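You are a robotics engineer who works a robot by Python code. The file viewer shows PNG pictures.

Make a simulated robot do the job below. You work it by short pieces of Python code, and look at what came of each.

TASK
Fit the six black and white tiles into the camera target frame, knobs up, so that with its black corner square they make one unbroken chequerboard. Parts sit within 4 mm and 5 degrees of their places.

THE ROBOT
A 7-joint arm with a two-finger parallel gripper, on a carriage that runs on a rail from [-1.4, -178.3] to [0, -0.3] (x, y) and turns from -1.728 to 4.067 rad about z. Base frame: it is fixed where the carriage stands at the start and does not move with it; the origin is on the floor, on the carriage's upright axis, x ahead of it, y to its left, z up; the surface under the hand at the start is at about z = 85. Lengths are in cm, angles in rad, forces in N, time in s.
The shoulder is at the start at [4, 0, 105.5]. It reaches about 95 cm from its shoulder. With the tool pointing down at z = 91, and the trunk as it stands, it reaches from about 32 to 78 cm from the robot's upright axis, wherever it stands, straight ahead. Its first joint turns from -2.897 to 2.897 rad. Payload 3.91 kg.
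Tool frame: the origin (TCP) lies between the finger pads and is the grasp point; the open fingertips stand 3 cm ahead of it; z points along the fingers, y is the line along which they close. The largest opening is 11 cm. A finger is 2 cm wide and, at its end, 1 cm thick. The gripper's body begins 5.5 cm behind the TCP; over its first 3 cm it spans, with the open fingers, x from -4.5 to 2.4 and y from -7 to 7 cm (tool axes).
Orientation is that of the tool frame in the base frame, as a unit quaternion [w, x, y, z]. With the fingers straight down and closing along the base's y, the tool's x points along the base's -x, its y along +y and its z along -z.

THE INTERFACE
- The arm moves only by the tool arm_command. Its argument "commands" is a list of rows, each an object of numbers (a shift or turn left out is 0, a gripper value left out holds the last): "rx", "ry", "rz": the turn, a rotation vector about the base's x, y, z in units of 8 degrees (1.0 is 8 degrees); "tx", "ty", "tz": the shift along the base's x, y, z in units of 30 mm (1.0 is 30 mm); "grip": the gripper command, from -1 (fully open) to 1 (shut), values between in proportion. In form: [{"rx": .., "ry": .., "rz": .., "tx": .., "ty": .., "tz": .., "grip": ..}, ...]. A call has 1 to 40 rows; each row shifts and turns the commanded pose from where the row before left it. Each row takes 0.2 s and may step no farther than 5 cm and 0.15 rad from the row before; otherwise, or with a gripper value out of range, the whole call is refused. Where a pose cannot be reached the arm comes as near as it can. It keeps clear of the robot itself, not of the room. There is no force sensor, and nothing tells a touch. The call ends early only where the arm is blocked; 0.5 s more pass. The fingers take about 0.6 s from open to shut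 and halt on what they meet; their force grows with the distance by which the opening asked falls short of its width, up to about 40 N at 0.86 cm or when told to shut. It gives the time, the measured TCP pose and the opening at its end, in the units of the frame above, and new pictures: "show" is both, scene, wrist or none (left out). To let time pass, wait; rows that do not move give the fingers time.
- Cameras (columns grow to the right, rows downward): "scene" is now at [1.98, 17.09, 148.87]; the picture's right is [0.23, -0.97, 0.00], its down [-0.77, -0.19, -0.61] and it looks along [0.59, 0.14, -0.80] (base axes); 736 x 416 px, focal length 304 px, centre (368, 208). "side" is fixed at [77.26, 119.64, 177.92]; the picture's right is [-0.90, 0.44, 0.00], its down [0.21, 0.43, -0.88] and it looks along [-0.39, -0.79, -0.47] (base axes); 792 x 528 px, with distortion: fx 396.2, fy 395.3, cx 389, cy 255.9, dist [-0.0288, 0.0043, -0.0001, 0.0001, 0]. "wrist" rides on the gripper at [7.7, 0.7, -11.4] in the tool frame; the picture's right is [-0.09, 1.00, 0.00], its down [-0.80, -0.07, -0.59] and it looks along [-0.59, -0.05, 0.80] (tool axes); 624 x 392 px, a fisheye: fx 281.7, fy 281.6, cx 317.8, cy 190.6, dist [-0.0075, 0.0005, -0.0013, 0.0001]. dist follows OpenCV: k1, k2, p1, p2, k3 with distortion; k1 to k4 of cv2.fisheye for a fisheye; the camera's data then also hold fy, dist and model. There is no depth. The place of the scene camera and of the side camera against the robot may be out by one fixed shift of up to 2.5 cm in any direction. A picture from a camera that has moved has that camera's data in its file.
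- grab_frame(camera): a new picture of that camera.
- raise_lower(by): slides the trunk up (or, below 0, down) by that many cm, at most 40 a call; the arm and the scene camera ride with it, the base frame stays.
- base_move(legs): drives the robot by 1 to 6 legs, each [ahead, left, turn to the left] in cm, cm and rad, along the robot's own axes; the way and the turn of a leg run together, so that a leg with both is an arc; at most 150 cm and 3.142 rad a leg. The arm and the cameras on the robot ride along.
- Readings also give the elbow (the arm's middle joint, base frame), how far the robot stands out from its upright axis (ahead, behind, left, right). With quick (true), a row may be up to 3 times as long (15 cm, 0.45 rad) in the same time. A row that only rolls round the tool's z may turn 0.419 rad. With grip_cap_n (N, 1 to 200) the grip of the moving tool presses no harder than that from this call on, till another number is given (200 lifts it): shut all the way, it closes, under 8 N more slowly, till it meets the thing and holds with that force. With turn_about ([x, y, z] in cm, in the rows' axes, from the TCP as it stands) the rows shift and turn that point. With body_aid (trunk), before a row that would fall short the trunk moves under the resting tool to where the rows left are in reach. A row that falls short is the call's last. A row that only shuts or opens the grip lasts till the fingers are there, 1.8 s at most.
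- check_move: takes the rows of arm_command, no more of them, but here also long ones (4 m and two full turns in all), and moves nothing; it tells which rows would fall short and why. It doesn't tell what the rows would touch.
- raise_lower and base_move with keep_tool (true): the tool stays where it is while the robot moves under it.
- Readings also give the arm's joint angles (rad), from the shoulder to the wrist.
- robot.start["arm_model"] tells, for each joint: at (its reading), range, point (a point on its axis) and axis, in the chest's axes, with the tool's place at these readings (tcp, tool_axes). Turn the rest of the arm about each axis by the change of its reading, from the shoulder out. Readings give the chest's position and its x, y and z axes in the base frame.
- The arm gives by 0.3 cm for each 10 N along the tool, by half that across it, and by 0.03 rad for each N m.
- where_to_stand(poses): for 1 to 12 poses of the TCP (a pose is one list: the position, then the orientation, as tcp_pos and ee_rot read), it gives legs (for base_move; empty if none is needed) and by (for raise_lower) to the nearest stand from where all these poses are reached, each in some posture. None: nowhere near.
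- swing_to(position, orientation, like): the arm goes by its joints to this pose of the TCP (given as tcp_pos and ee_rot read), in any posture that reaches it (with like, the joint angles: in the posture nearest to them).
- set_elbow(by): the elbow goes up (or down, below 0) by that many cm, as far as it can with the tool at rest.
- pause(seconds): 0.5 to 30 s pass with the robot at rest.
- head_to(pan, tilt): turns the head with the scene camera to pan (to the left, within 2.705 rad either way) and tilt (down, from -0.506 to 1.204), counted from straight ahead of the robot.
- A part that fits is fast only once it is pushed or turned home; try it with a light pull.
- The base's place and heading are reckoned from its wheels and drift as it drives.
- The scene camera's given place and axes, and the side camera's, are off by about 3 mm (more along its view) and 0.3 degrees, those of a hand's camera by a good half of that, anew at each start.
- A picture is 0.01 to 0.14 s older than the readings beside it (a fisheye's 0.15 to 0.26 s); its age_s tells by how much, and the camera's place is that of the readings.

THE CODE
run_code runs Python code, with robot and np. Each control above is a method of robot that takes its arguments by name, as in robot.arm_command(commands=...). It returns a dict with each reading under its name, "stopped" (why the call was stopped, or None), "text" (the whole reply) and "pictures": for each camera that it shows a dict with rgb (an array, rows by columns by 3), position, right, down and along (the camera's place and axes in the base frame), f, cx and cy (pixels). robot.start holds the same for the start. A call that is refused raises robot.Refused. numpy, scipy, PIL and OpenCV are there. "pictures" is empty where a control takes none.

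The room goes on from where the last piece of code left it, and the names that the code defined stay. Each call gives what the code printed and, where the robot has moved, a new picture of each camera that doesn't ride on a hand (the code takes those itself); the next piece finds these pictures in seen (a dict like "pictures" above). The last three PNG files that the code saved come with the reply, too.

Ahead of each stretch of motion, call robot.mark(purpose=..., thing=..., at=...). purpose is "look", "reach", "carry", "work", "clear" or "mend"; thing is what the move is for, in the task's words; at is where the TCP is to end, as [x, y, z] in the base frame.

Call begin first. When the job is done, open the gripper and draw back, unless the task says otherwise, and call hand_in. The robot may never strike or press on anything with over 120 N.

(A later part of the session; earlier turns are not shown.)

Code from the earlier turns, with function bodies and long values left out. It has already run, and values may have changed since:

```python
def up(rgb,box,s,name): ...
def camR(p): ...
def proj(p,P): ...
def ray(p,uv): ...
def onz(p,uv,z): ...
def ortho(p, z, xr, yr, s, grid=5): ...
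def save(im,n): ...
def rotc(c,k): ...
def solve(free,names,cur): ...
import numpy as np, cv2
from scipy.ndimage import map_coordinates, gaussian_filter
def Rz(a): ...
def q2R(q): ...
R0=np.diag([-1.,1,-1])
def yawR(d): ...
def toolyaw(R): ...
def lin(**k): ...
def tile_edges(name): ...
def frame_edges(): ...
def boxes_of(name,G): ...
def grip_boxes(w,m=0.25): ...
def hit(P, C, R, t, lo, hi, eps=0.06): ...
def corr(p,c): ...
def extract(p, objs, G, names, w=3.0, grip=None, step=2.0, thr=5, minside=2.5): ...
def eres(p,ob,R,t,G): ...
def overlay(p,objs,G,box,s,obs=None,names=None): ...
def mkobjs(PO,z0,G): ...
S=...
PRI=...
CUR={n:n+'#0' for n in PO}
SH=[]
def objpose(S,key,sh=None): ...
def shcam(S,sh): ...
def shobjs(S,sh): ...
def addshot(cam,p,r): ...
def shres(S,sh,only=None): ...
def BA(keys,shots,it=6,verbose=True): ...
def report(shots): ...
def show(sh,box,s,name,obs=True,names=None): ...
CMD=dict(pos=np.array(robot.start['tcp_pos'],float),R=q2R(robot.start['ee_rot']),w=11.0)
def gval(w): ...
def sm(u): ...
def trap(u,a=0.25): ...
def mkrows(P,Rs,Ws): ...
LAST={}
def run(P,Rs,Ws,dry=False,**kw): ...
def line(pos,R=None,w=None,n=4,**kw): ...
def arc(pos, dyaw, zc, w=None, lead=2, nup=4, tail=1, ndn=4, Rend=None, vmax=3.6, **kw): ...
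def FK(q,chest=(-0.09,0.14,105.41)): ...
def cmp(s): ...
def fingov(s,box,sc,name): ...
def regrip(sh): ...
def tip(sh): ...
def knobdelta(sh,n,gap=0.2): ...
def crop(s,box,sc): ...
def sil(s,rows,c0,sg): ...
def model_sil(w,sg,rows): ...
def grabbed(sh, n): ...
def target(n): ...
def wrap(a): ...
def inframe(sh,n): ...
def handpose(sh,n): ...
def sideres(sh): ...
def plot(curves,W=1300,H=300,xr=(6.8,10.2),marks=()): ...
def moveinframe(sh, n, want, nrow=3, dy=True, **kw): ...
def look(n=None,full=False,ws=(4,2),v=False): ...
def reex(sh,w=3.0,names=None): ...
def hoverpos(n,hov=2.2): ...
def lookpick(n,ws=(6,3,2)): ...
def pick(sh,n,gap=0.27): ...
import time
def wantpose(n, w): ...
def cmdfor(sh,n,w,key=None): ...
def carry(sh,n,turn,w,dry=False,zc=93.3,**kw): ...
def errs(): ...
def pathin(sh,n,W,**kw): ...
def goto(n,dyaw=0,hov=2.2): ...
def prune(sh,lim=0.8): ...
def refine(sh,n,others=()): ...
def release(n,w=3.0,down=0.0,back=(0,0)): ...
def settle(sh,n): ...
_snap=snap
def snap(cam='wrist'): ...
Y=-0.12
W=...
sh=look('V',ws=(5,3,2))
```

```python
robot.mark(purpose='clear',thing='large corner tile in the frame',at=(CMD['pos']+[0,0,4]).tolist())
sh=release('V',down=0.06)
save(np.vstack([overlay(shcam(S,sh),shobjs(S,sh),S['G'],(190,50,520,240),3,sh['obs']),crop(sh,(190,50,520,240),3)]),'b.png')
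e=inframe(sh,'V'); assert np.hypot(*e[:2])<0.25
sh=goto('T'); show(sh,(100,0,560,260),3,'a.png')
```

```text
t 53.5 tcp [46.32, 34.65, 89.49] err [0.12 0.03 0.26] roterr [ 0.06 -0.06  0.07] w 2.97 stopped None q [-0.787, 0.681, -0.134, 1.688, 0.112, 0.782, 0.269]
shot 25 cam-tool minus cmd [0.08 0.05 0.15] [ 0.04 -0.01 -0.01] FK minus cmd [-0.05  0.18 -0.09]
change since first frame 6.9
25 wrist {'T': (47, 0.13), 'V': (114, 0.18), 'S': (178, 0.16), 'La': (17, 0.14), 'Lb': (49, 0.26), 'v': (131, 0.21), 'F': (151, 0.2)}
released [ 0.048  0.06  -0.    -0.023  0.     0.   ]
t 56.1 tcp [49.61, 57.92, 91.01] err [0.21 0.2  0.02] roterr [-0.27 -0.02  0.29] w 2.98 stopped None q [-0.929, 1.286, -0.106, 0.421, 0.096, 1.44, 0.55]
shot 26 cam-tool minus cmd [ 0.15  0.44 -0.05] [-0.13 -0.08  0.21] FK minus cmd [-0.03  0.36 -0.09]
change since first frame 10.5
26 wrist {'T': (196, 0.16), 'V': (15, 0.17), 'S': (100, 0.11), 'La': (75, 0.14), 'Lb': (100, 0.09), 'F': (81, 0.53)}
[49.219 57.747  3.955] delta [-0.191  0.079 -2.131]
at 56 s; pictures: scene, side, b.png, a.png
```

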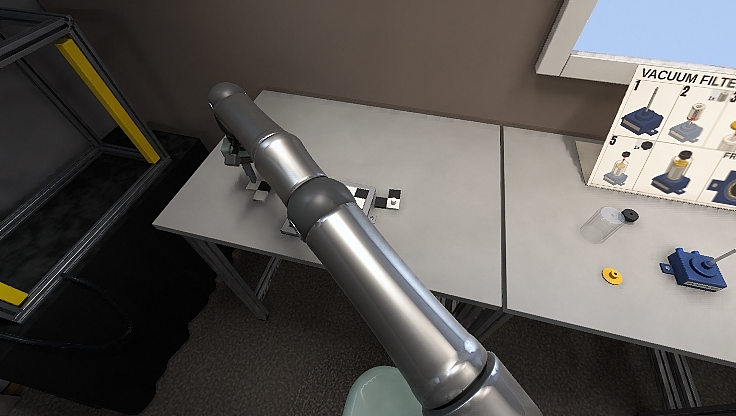

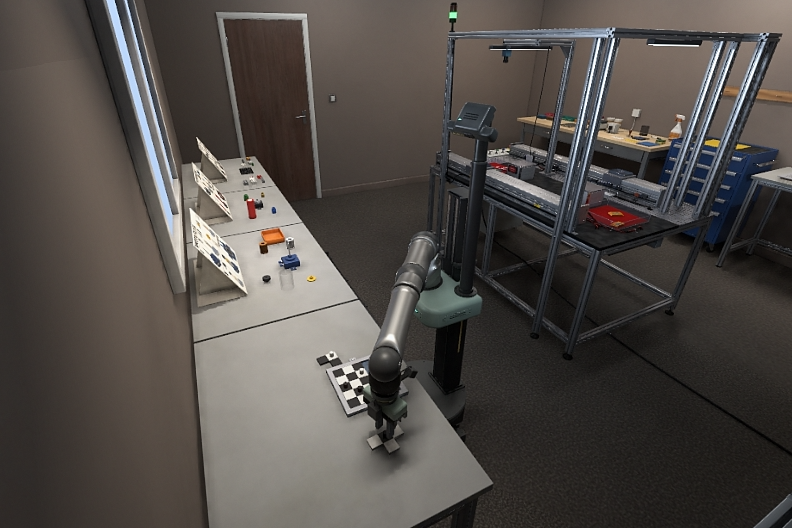

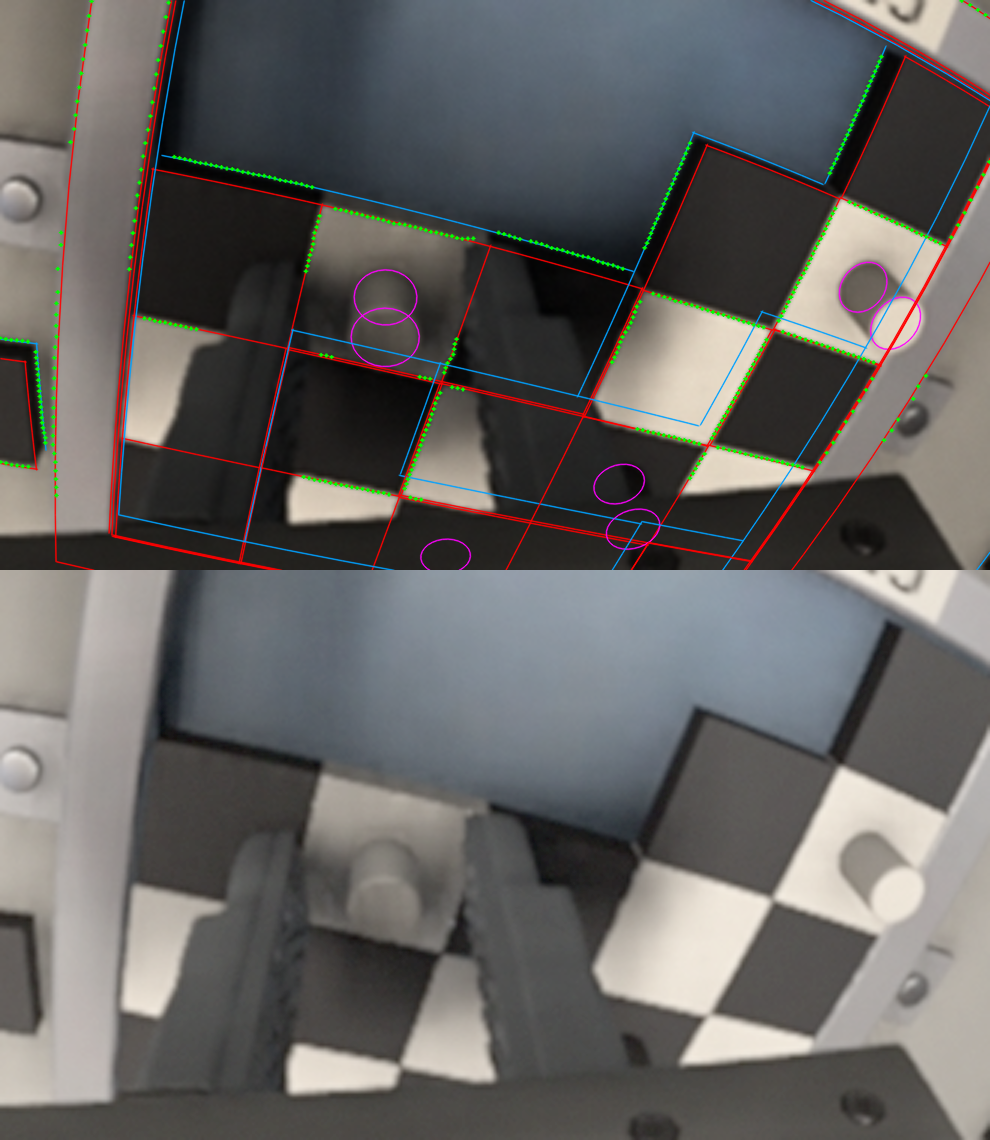

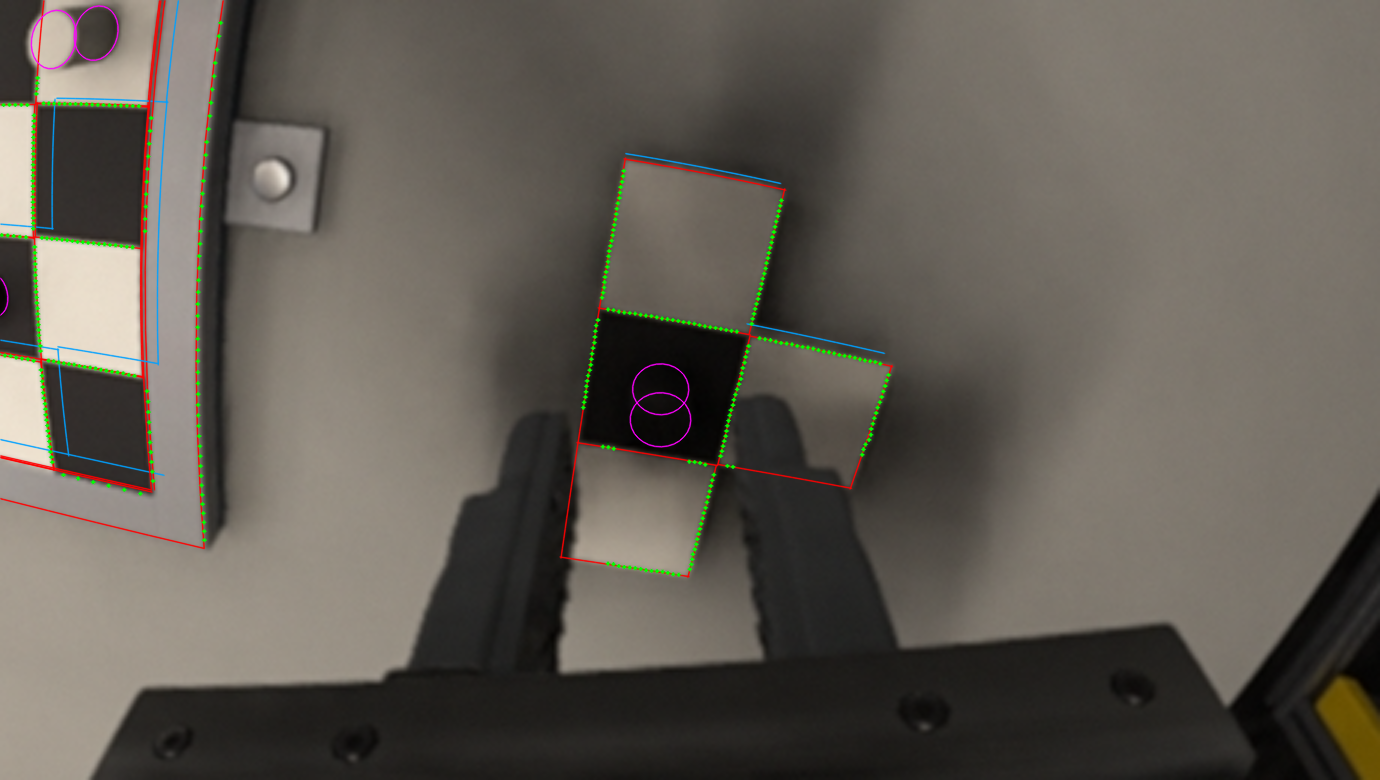

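```python
sh=pick(sh,'T',0.35); settle(sh,'T'); show(sh,(170,40,480,240),4,'b.png')
hp=S[CUR['T']]; assert 1.0<LAST['r']['grip_width']<1.3 and abs(hp[0])<0.4 and -3.5<hp[3]<-2.95
BIAS=np.array([-0.08,0.0,0.1]); RB=np.array([0.0,0.1,0.3])
carry(sh,'T',-94,(0.05,-0.15,1.4,-0.08,0,-5.5))
sh=look('T',ws=(7,4,2)); refine(sh,'T',('V','S'))
show(sh,(100,0,560,260),3,'a.png')
```

```text
t 58.2 tcp [49.23, 57.85, 89.0] err [0.03 0.05 0.09] roterr [-0.06  0.13  0.3 ] w 1.16 stopped None q [-0.934, 1.271, -0.103, 0.51, 0.098, 1.361, 0.546]
shot 27 cam-tool minus cmd [-0.03  0.25 -0.1 ] [0.13 0.08 0.26] FK minus cmd [-0.09  0.24 -0.11]
change since first frame 2.2
27 wrist {'T': (91, 0.19), 'S': (90, 0.1), 'La': (62, 0.12), 'Lb': (93, 0.12), 'F': (85, 0.52)}
before [49.219 57.747  3.955] after [49.099 58.288  4.1  ] hand [ 1.4600e-01  4.4500e-01 -1.5142e+01 -3.2730e+00 -4.0000e-03  4.0000e-03]
[ 1.5000e-01  4.5200e-01 -1.5142e+01 -3.2780e+00 -4.0000e-03  3.0000e-03]
to [39.16 37.77 90.66] turn -94.7
t 62.3 tcp [39.26, 37.65, 90.75] err [ 0.1  -0.12  0.09] roterr [-0.38 -0.1   0.12] w 1.16 stopped None q [-1.253, 0.627, -0.524, 1.85, 0.34, 0.696, 1.883]
shot 28 cam-tool minus cmd [ 0.44 -0.19 -0.05] [-0.34 -0.17  0.21] FK minus cmd [ 0.05 -0.08  0.01]
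change since first frame 19.9
28 wrist {'T': (105, 0.33), 'V': (45, 0.14), 'S': (186, 0.17), 'La': (61, 0.14), 'Lb': (133, 0.1), 'F': (103, 0.87)}
hand [ 7.0000e-02  1.1300e-01 -1.5369e+01 -3.3020e+00 -5.0000e-03  3.0000e-03] was [ 1.5000e-01  4.5200e-01 -1.5142e+01 -3.2780e+00 -4.0000e-03  3.0000e-03]
in frame [-0.225 -0.303  1.314 -0.353 -5.828  0.393]
T [-0.235 -0.3    1.319 -0.38  -5.829  0.363]
V [ 0.047  0.061 -0.    -0.009  0.     0.   ]
S [ 0.104  0.047 -0.     0.061  0.     0.   ]
at 62 s; pictures: scene, side, b.png, a.png
```

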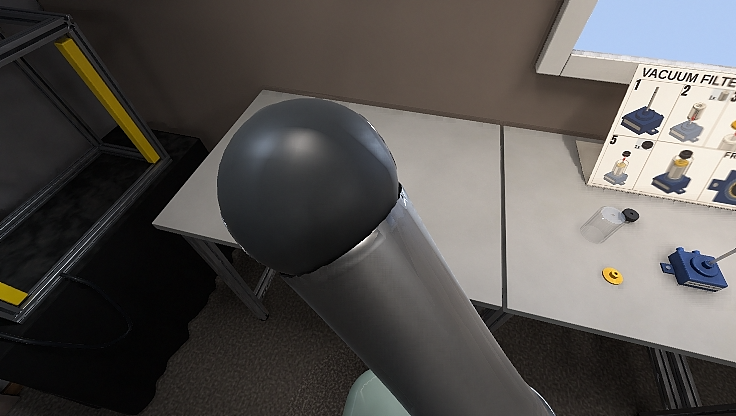

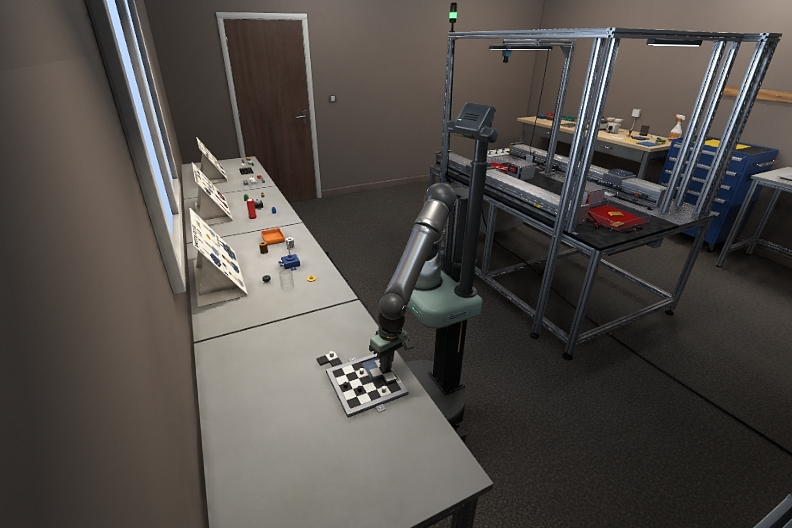

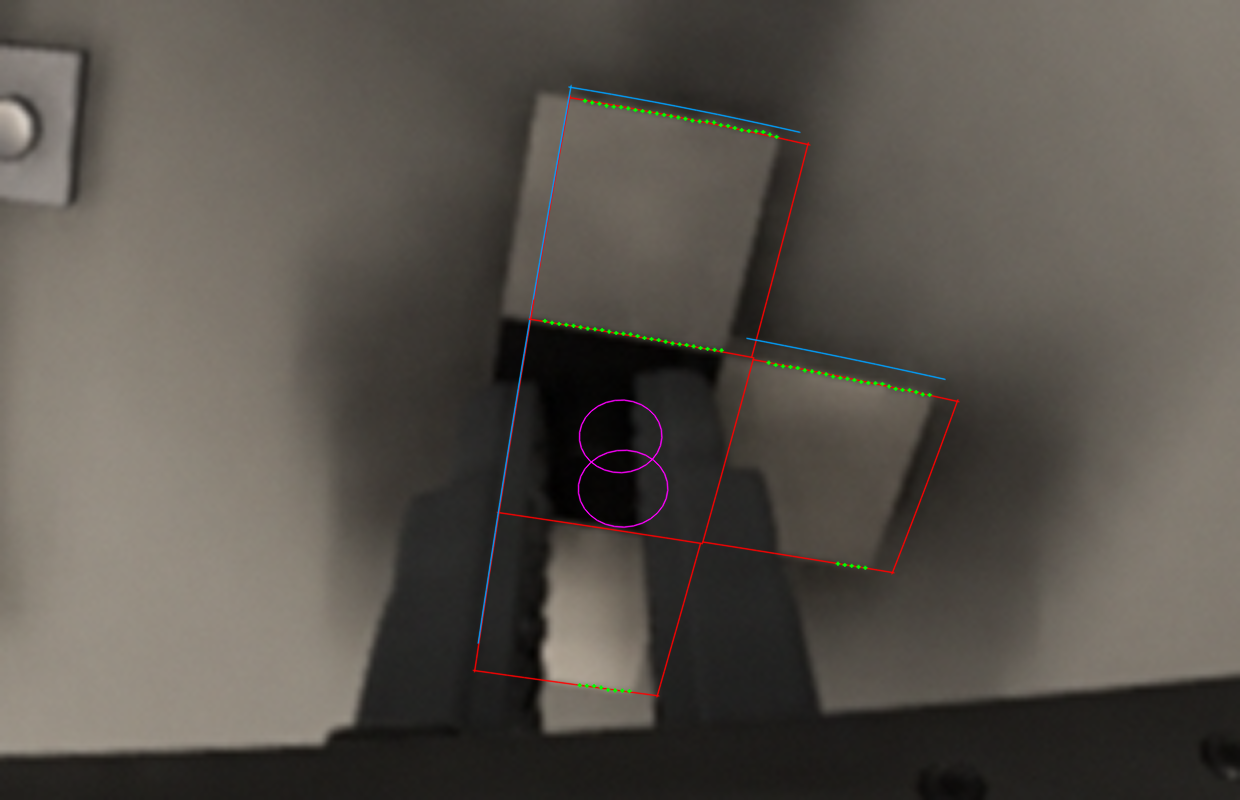

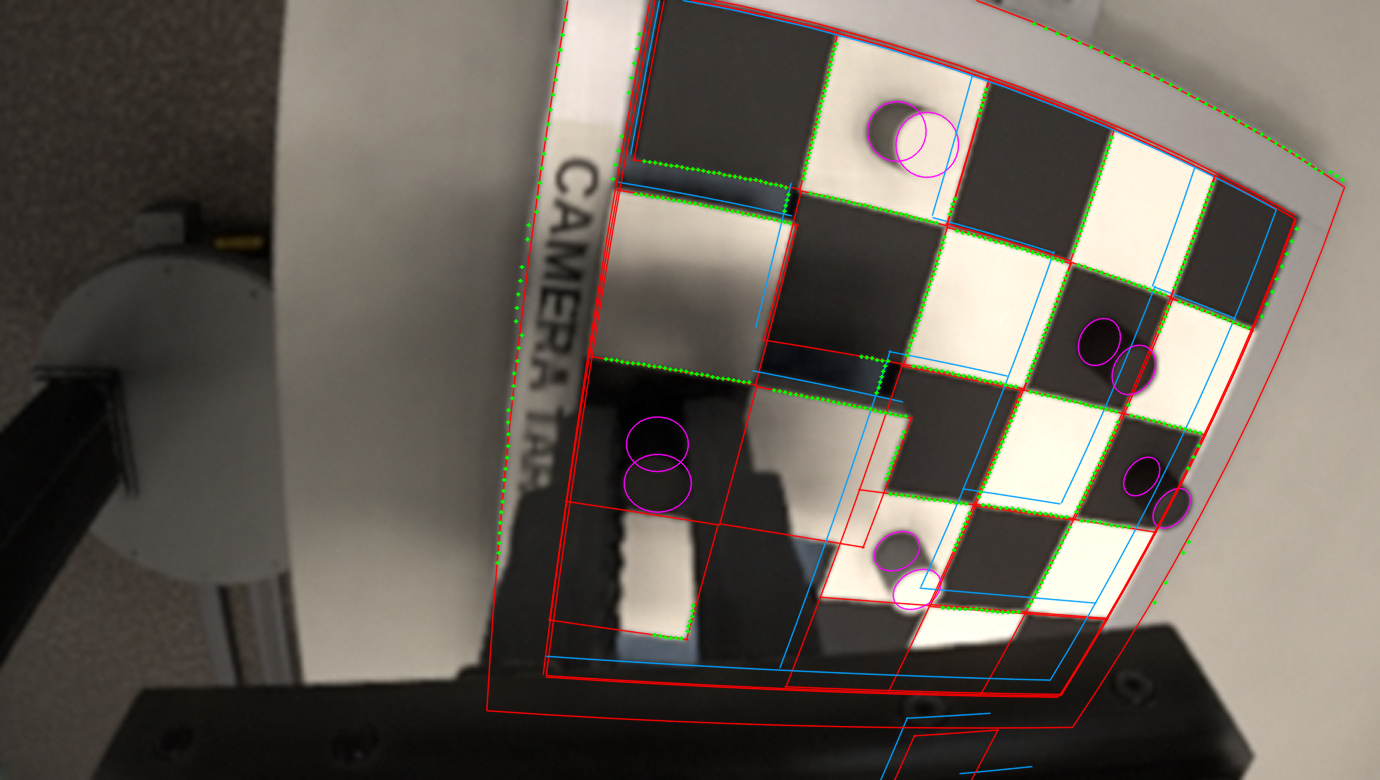

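```python
g=SH[27]; kg=g['keys']['T']; Rg=g['grip'][0]@R0.T
S[kg][:2]-=(Rg@np.array([0.1,0.39,0]))[:2]
for w in(4,3,2): reex(g,w); BA(['n27',kg],[g],it=3,verbose=False)
prune(g); BA(['n27',kg],[g],it=3,verbose=False); report([g]); hp=handpose(g,'T'); print(hp.round(3))
k=CUR['T']; S[k]=hp.copy(); PRI[k]=(hp.copy(),np.array([.1,.1,2,.03,.004,.004]))
for w in(3,2): reex(sh,w); BA(['n28',k],[sh],it=3,verbose=False)
refine(sh,'T'); print(S[k].round(3)); report([sh]); print(LAST['r']['elbow'])
show(g,(170,40,480,240),4,'b.png'); show(sh,(240,0,480,240),4,'a.png')
```

```text
27 wrist {'T': (189, 0.17), 'S': (90, 0.08), 'La': (62, 0.09), 'Lb': (92, 0.09), 'F': (84, 0.32)}
[ 5.000e-02  6.000e-02 -1.521e+01 -3.289e+00 -4.000e-03  3.000e-03]
T [-0.283 -0.309  1.299 -0.273 -5.905  0.505]
[ 6.3000e-02  5.6000e-02 -1.5279e+01 -3.3160e+00 -4.0000e-03  1.0000e-03]
28 wrist {'T': (176, 0.15), 'V': (46, 0.13), 'S': (185, 0.15), 'La': (61, 0.14), 'Lb': (133, 0.09), 'F': (92, 0.12)}
[13.55, 23.14, 134.39]
at 62 s; pictures: b.png, a.png
```

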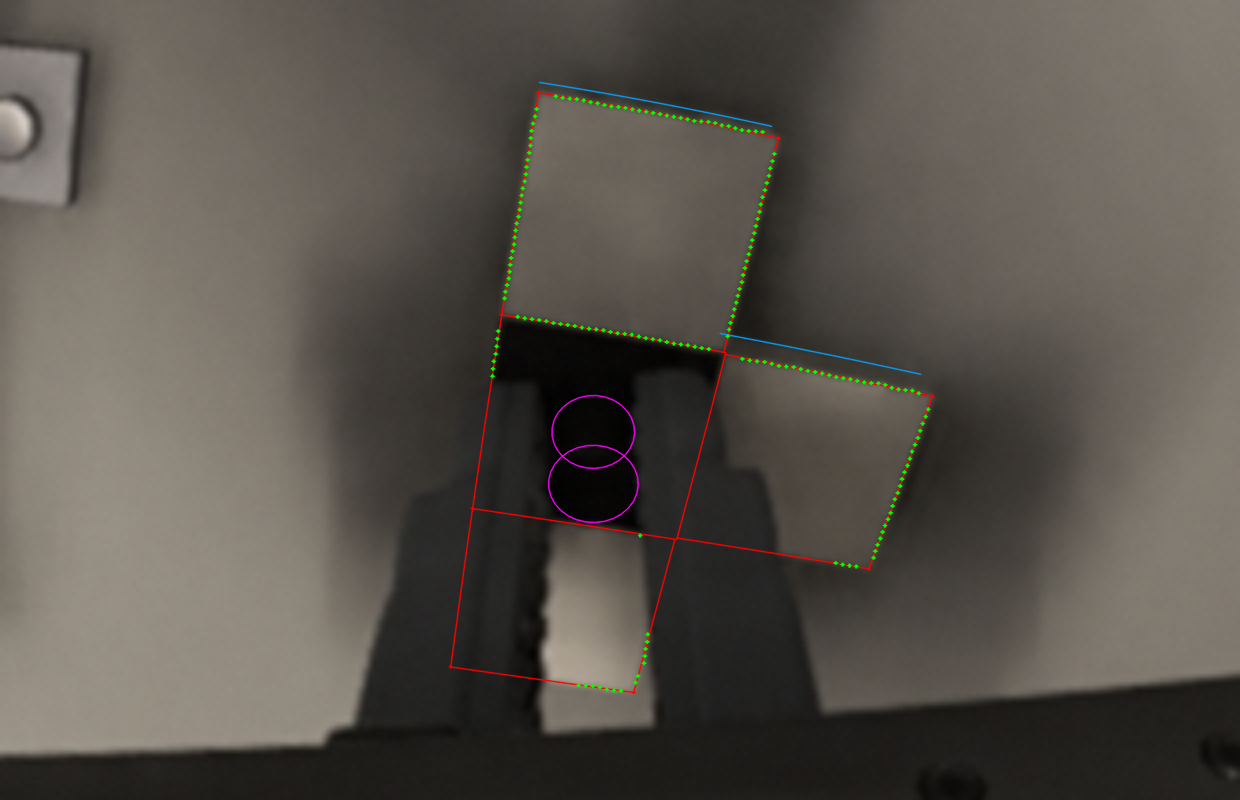

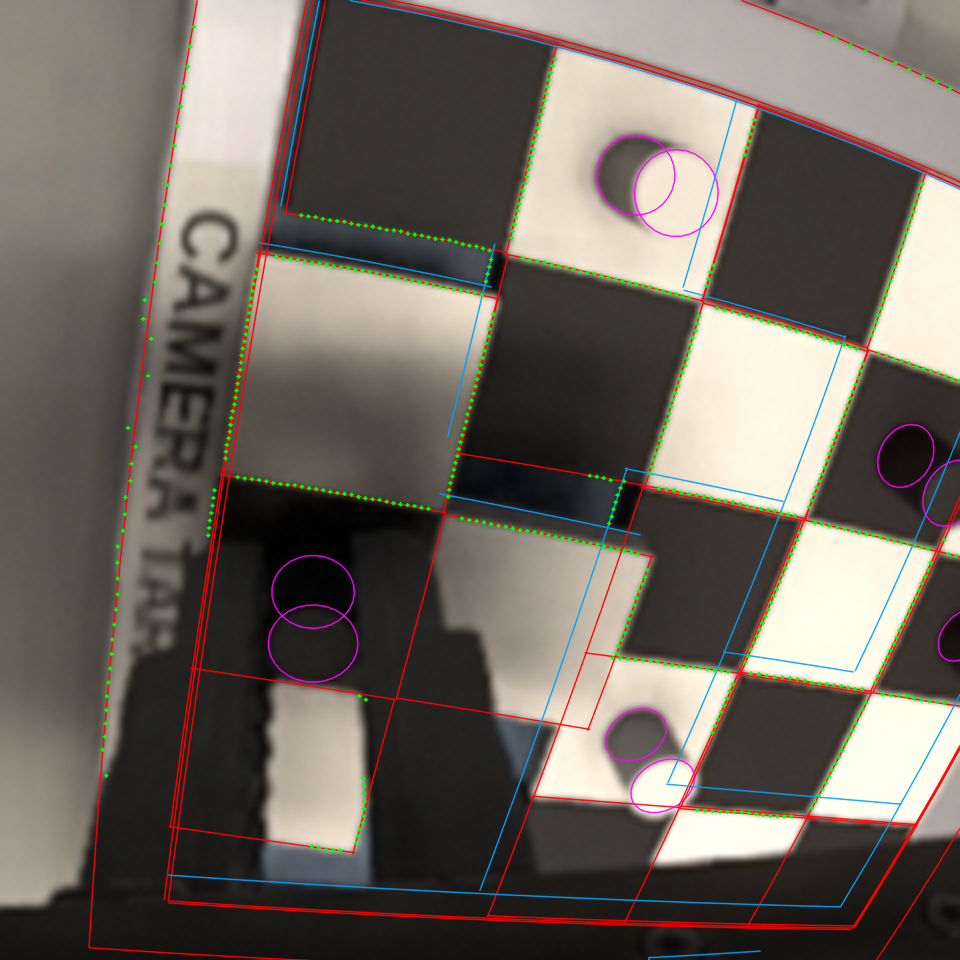

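```python
Y=-0.02
W=[(-0.1,-0.24,1.24,Y,0,-5.9),(0.1,-0.18,1.08,Y,0,-6),(0.1,-0.16,0.8,Y,0,-6),(-0.03,-0.15,0.67,Y,0,-6),(-0.18,-0.15,0.64,Y,0,-6),(-0.18,-0.15,0.5,Y,0,-4.5),(-0.13,-0.1,0.37,Y,0,-2),(0.0,0.05,0.3,Y,0,0),(0.12,0.2,0.25,Y,0,0),(0.15,0.25,0.17,Y,0,0),(0.14,0.23,0.08,Y,0,0)]
pathin(sh,'T',W)
sh=look('T',ws=(6,3,2)); refine(sh,'T')
save(np.hstack([overlay(shcam(S,sh),shobjs(S,sh),S['G'],(260,0,480,240),3,sh['obs']),crop(sh,(260,0,480,240),3)]),'a.png')
```

```text
t 64.8 tcp [39.88, 38.06, 89.6] err [-0.04 -0.21  0.13] roterr [-0.7   0.06  0.  ] w 1.16 stopped None q [-1.157, 0.674, -0.459, 1.775, 0.396, 0.791, 1.817]
shot 29 cam-tool minus cmd [ 0.18 -0.27  0.04] [-0.55  0.08  0.  ] FK minus cmd [-0.07 -0.16  0.05]
change since first frame 2.7
29 wrist {'T': (151, 0.23), 'V': (33, 0.19), 'S': (182, 0.12), 'La': (51, 0.14), 'Lb': (149, 0.09), 'F': (101, 0.19)}
hand [ 6.6000e-02  5.0000e-02 -1.5146e+01 -3.3190e+00 -2.0000e-03 -0.0000e+00] was [ 6.3000e-02  5.6000e-02 -1.5279e+01 -3.3160e+00 -4.0000e-03  1.0000e-03]
in frame [-0.034  0.093  0.071 -0.106  0.13   0.208]
T [-0.034  0.093  0.07  -0.101  0.123  0.204]
at 65 s; pictures: scene, side, a.png
```

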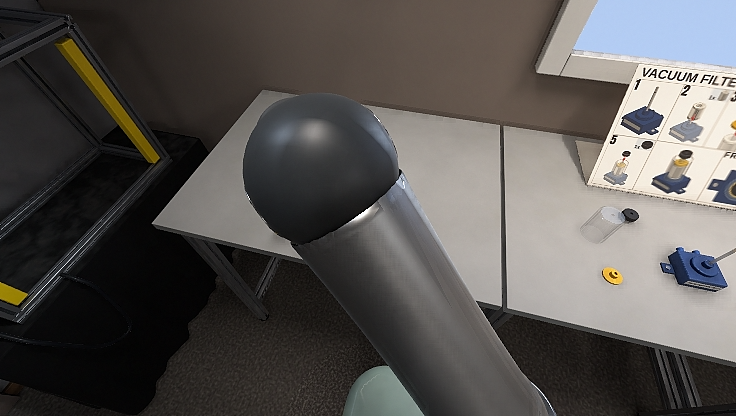

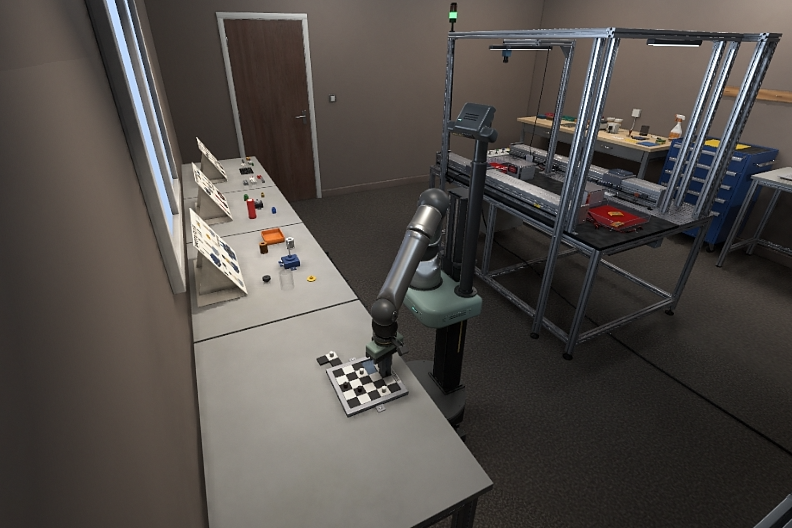

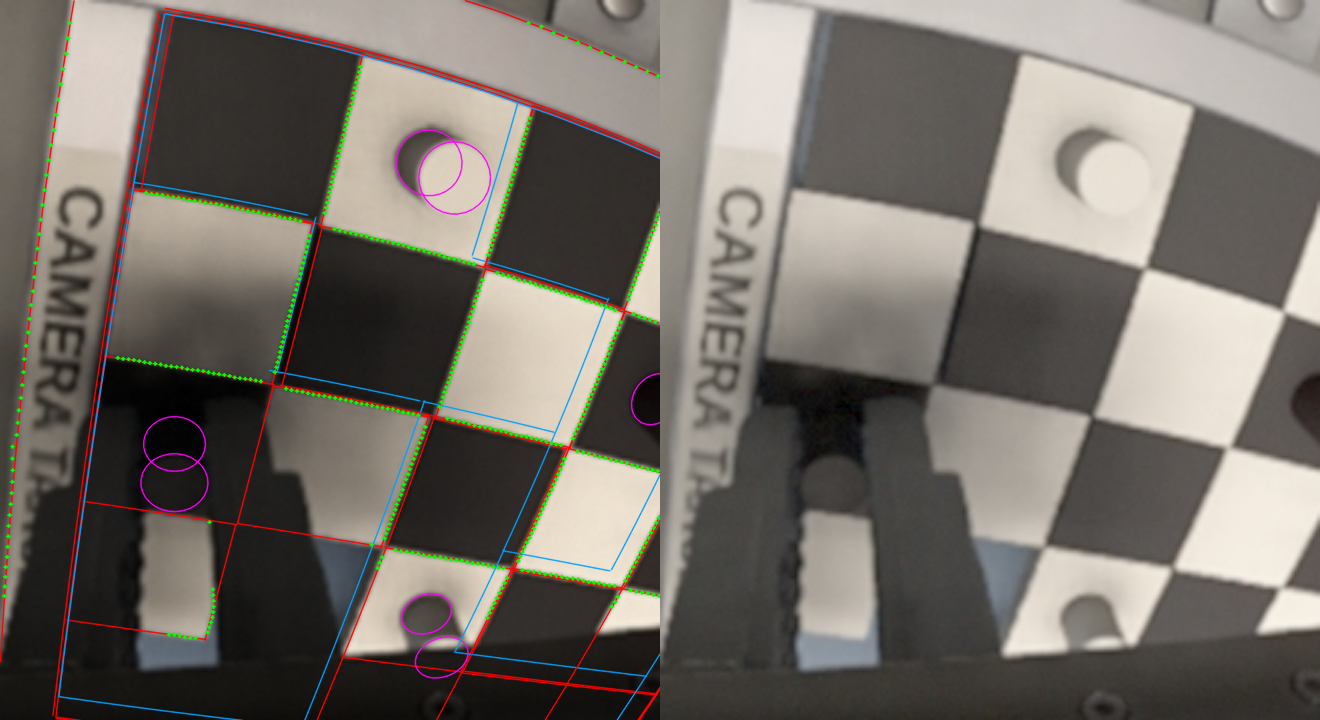

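```python
robot.mark(purpose='clear',thing='T tile in the frame',at=(CMD['pos']+[0,0,4]).tolist())
sh=release('T',down=0.04,back=(0,-0.06))
save(np.hstack([overlay(shcam(S,sh),shobjs(S,sh),S['G'],(260,0,480,240),3,sh['obs']),crop(sh,(260,0,480,240),3)]),'b.png')
e=inframe(sh,'T'); assert np.hypot(*e[:2])<0.25
sh=goto('v'); show(sh,(100,0,560,260),3,'a.png')
```

```text
t 65.5 tcp [39.87, 38.25, 89.48] err [-0.05  0.04  0.05] roterr [-0.06  0.14 -0.09] w 2.96 stopped None q [-1.152, 0.675, -0.452, 1.773, 0.405, 0.787, 1.812]
shot 30 cam-tool minus cmd [0.2  0.04 0.04] [-0.06  0.18  0.09] FK minus cmd [-0.1   0.16  0.02]
change since first frame 4.6
30 wrist {'T': (93, 0.13), 'V': (14, 0.17), 'S': (79, 0.16), 'La': (33, 0.12), 'Lb': (50, 0.17), 'F': (84, 0.13)}
released [ 0.006  0.105 -0.    -0.122  0.     0.   ]
t 67.9 tcp [52.06, 22.69, 91.18] err [ 0.1  -0.08  0.19] roterr [ 0.09 -0.17  0.  ] w 2.96 stopped None q [-0.808, 0.668, -0.496, 1.745, 0.408, 0.829, 1.438]
shot 31 cam-tool minus cmd [ 0.23 -0.06  0.03] [ 0.16 -0.17  0.03] FK minus cmd [-0.02  0.03  0.05]
change since first frame 9.4
31 wrist {'V': (14, 0.12), 'v': (159, 0.23), 'F': (102, 0.18)}
[51.885 22.759  5.002] delta [-0.005 -0.271 -2.156]
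at 68 s; pictures: scene, side, b.png, a.png
```

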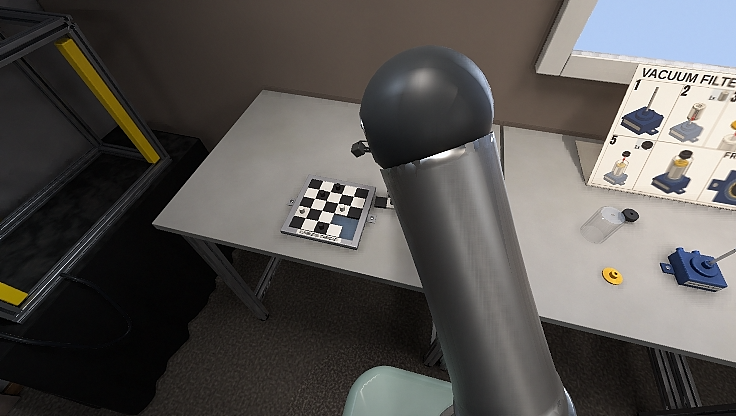

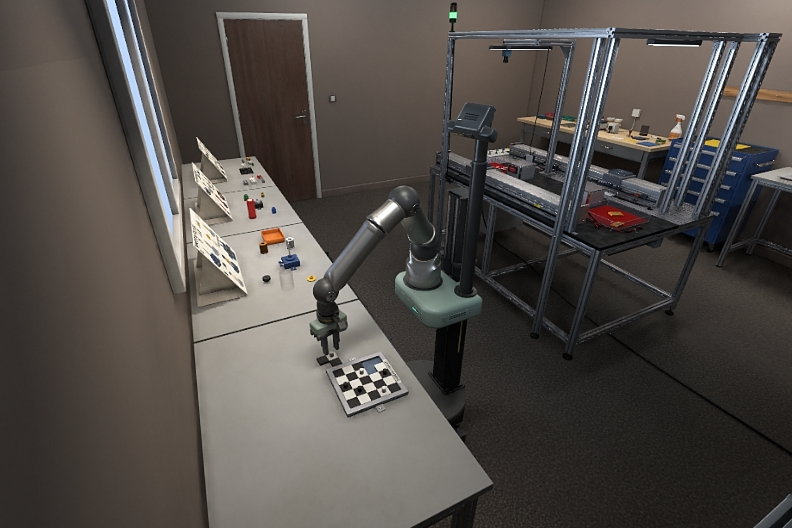

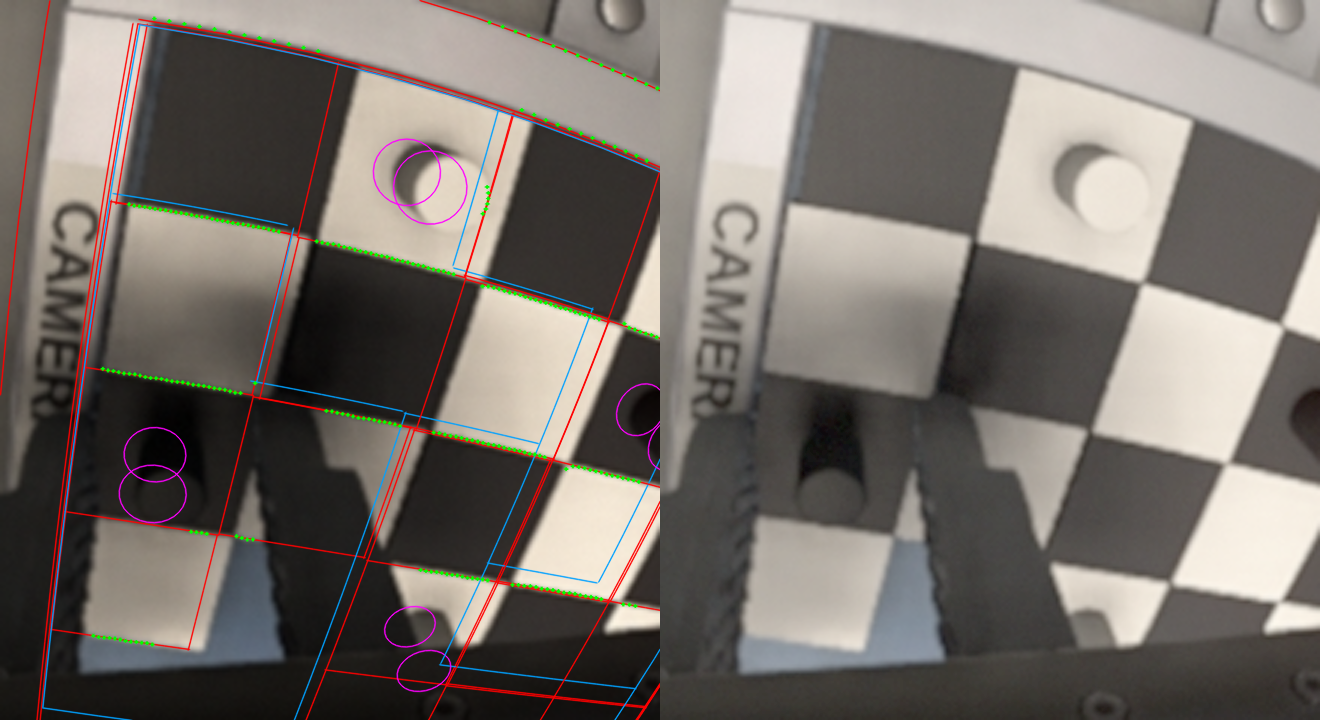

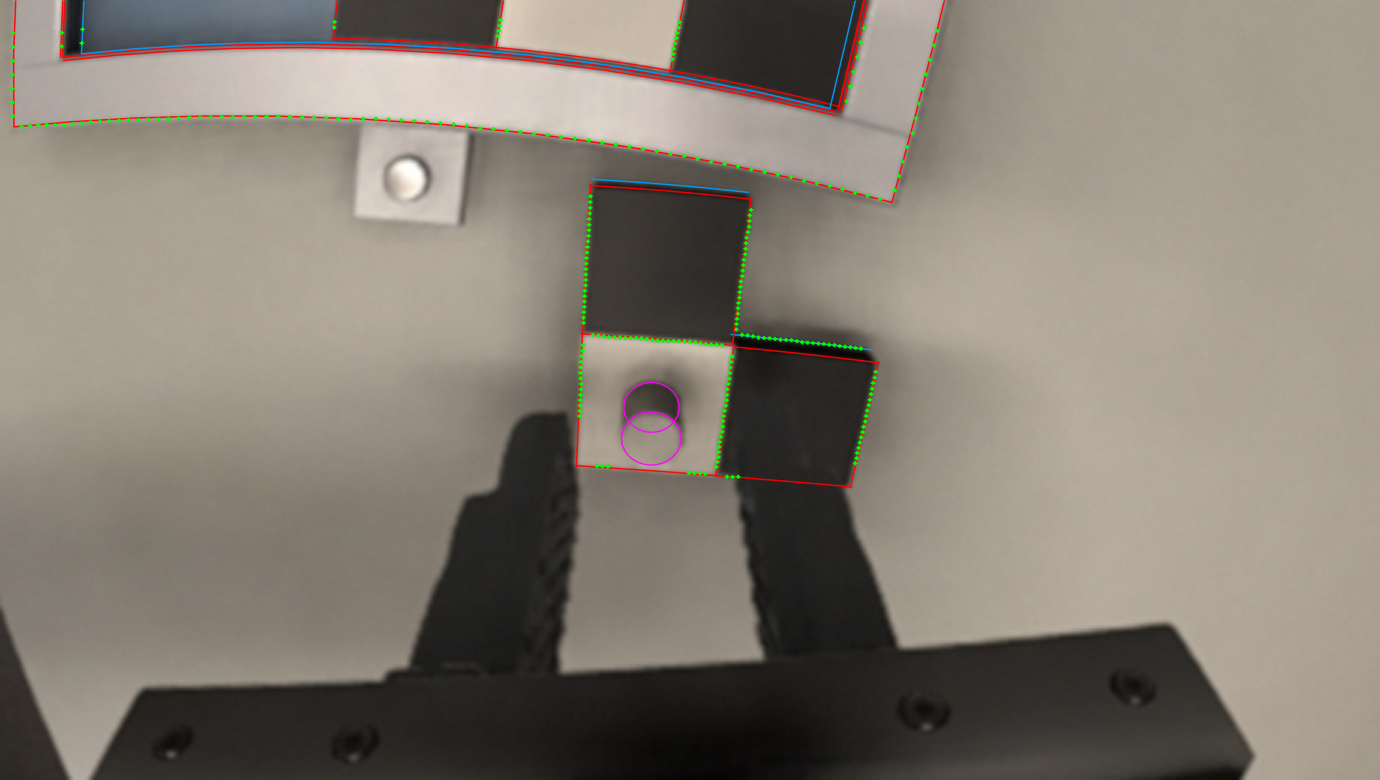

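```python
def initn(s,prev):
    S['n%d'%s['id']][:3]=(prev['grip'][1]+S['n%d'%prev['id']][:3]-prev['cmd']['pos'])+s['cmd']['pos']-s['grip'][1]
s=SH[30]; S['n30'][:]=0; initn(s,SH[29]); S['n30'][1]+=0.15; k=CUR['T']; S[k]=PRI[k][0].copy()
for w in(6,4,2): reex(s,w); BA(['n30',k],[s],it=3,verbose=False)
prune(s); BA(['n30',k],[s],it=3,verbose=False); report([s]); print(inframe(s,'T').round(3))
show(s,(260,0,480,240),3,'b.png')
_snap2=snap
def snap(cam='wrist'):
    prev=[s for s in SH if s['cam']=='wrist'][-1]; s=_snap2(cam)
    if cam=='wrist':
        if np.linalg.norm(prev['cmd']['pos']-s['cmd']['pos'])<3.5: initn(s,prev)
        else: S['n%d'%s['id']][:3]=s['cmd']['pos']+BIAS-s['grip'][1]
    return s
sh=pick(sh,'v',0.35); settle(sh,'v'); show(sh,(170,40,480,240),4,'a.png')
```

```text
30 wrist {'T': (162, 0.13), 'V': (19, 0.22), 'S': (182, 0.11), 'La': (48, 0.12), 'Lb': (143, 0.09), 'F': (122, 0.14)}
[-0.023  0.096 -0.    -0.065  0.     0.   ]
t 70.1 tcp [52.06, 22.52, 89.0] err [0.11 0.02 0.11] roterr [ 0.02 -0.26  0.  ] w 1.19 stopped None q [-0.791, 0.7, -0.476, 1.758, 0.428, 0.785, 1.421]
shot 32 cam-tool minus cmd [ 0.35 -0.06 -0.04] [ 0.07 -0.15  0.  ] FK minus cmd [-0.07  0.08 -0.01]
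change since first frame 18.7
32 wrist {'V': (4, 0.06), 'v': (151, 0.15), 'F': (141, 0.2)}
before [51.885 22.759  5.002] after [51.929 22.753  4.983] hand [-1.810e-01  4.700e-02  8.046e+01 -3.265e+00 -6.000e-03  2.000e-03]
[-1.8000e-01  4.7000e-02  8.0464e+01 -3.2670e+00 -6.0000e-03  2.0000e-03]
at 70 s; pictures: scene, side, b.png, a.png
```

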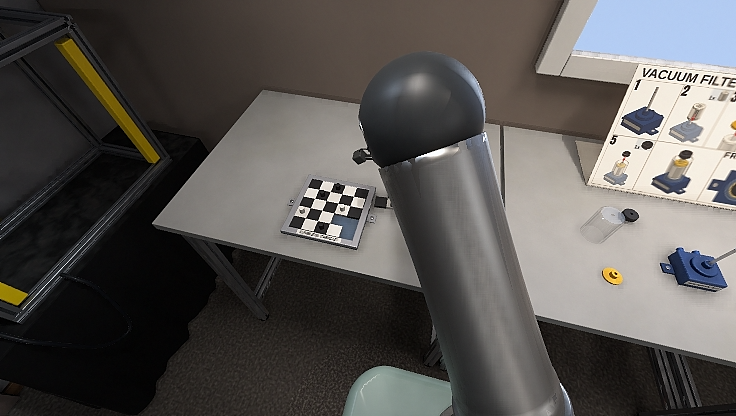

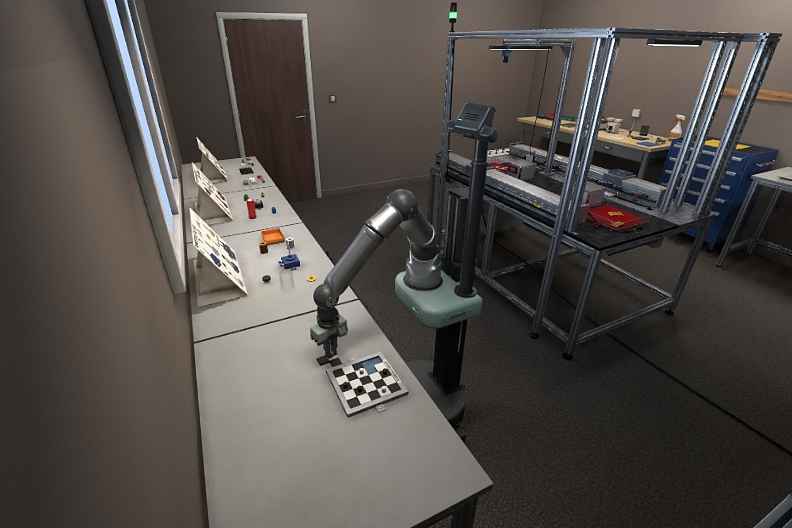

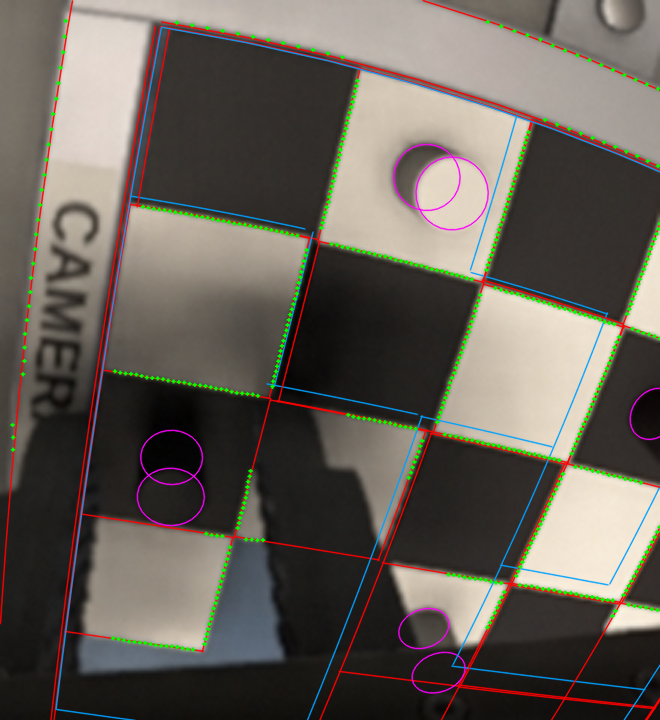

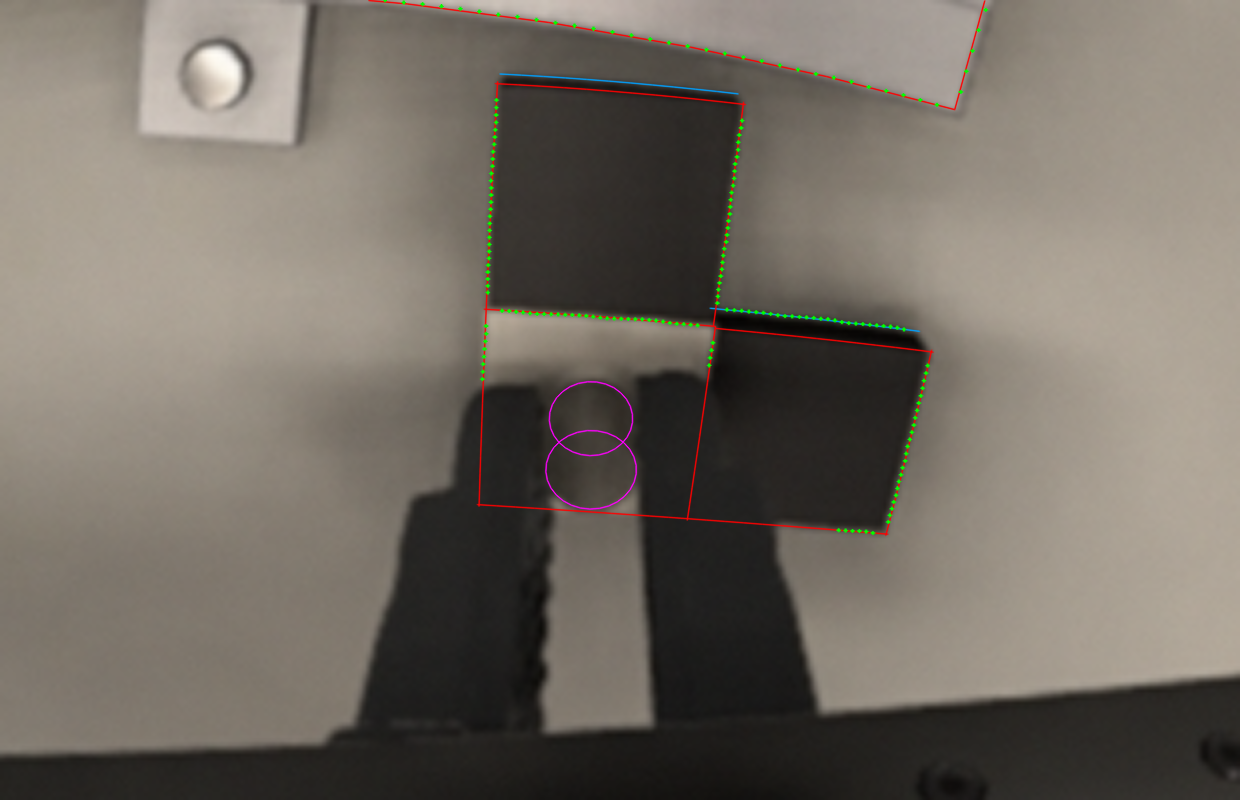

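```python
BIAS=np.array([-0.03,0.05,0.08]); RB=np.array([0.05,0.15,0.0])
carry(sh,'v',85,(-0.03,0.07,1.4,-0.03,3.5,3.5))
sh=look('v',ws=(7,4,2)); refine(sh,'v',('V','T'))
show(sh,(130,0,560,260),3,'a.png')
```

```text
to [43.37 31.25 90.71] turn 84.6
t 73.8 tcp [43.45, 31.22, 90.81] err [ 0.08 -0.03  0.1 ] roterr [-0.06 -0.09 -0.09] w 1.19 stopped None q [-0.698, 0.567, -0.079, 1.845, 0.19, 0.747, 0.332]
shot 33 cam-tool minus cmd [ 0.08  0.14 -0.01] [-0.    0.08  0.03] FK minus cmd [-0.06  0.18  0.05]
change since first frame 21.2
33 wrist {'T': (158, 0.19), 'V': (21, 0.25), 'S': (117, 0.14), 'Lb': (27, 0.19), 'v': (101, 0.14), 'F': (126, 0.98)}
hand [-1.7700e-01  4.4000e-02  8.0352e+01 -3.2740e+00 -8.0000e-03  3.0000e-03] was [-1.8000e-01  4.7000e-02  8.0464e+01 -3.2670e+00 -6.0000e-03  2.0000e-03]
in frame [-0.031  0.057  1.354 -0.142  3.28  -3.461]
v [-0.034  0.05   1.373 -0.14   3.325 -3.434]
V [ 0.045  0.055 -0.     0.003  0.     0.   ]
T [-0.018  0.1   -0.    -0.024  0.     0.   ]
at 74 s; pictures: scene, side, a.png
```

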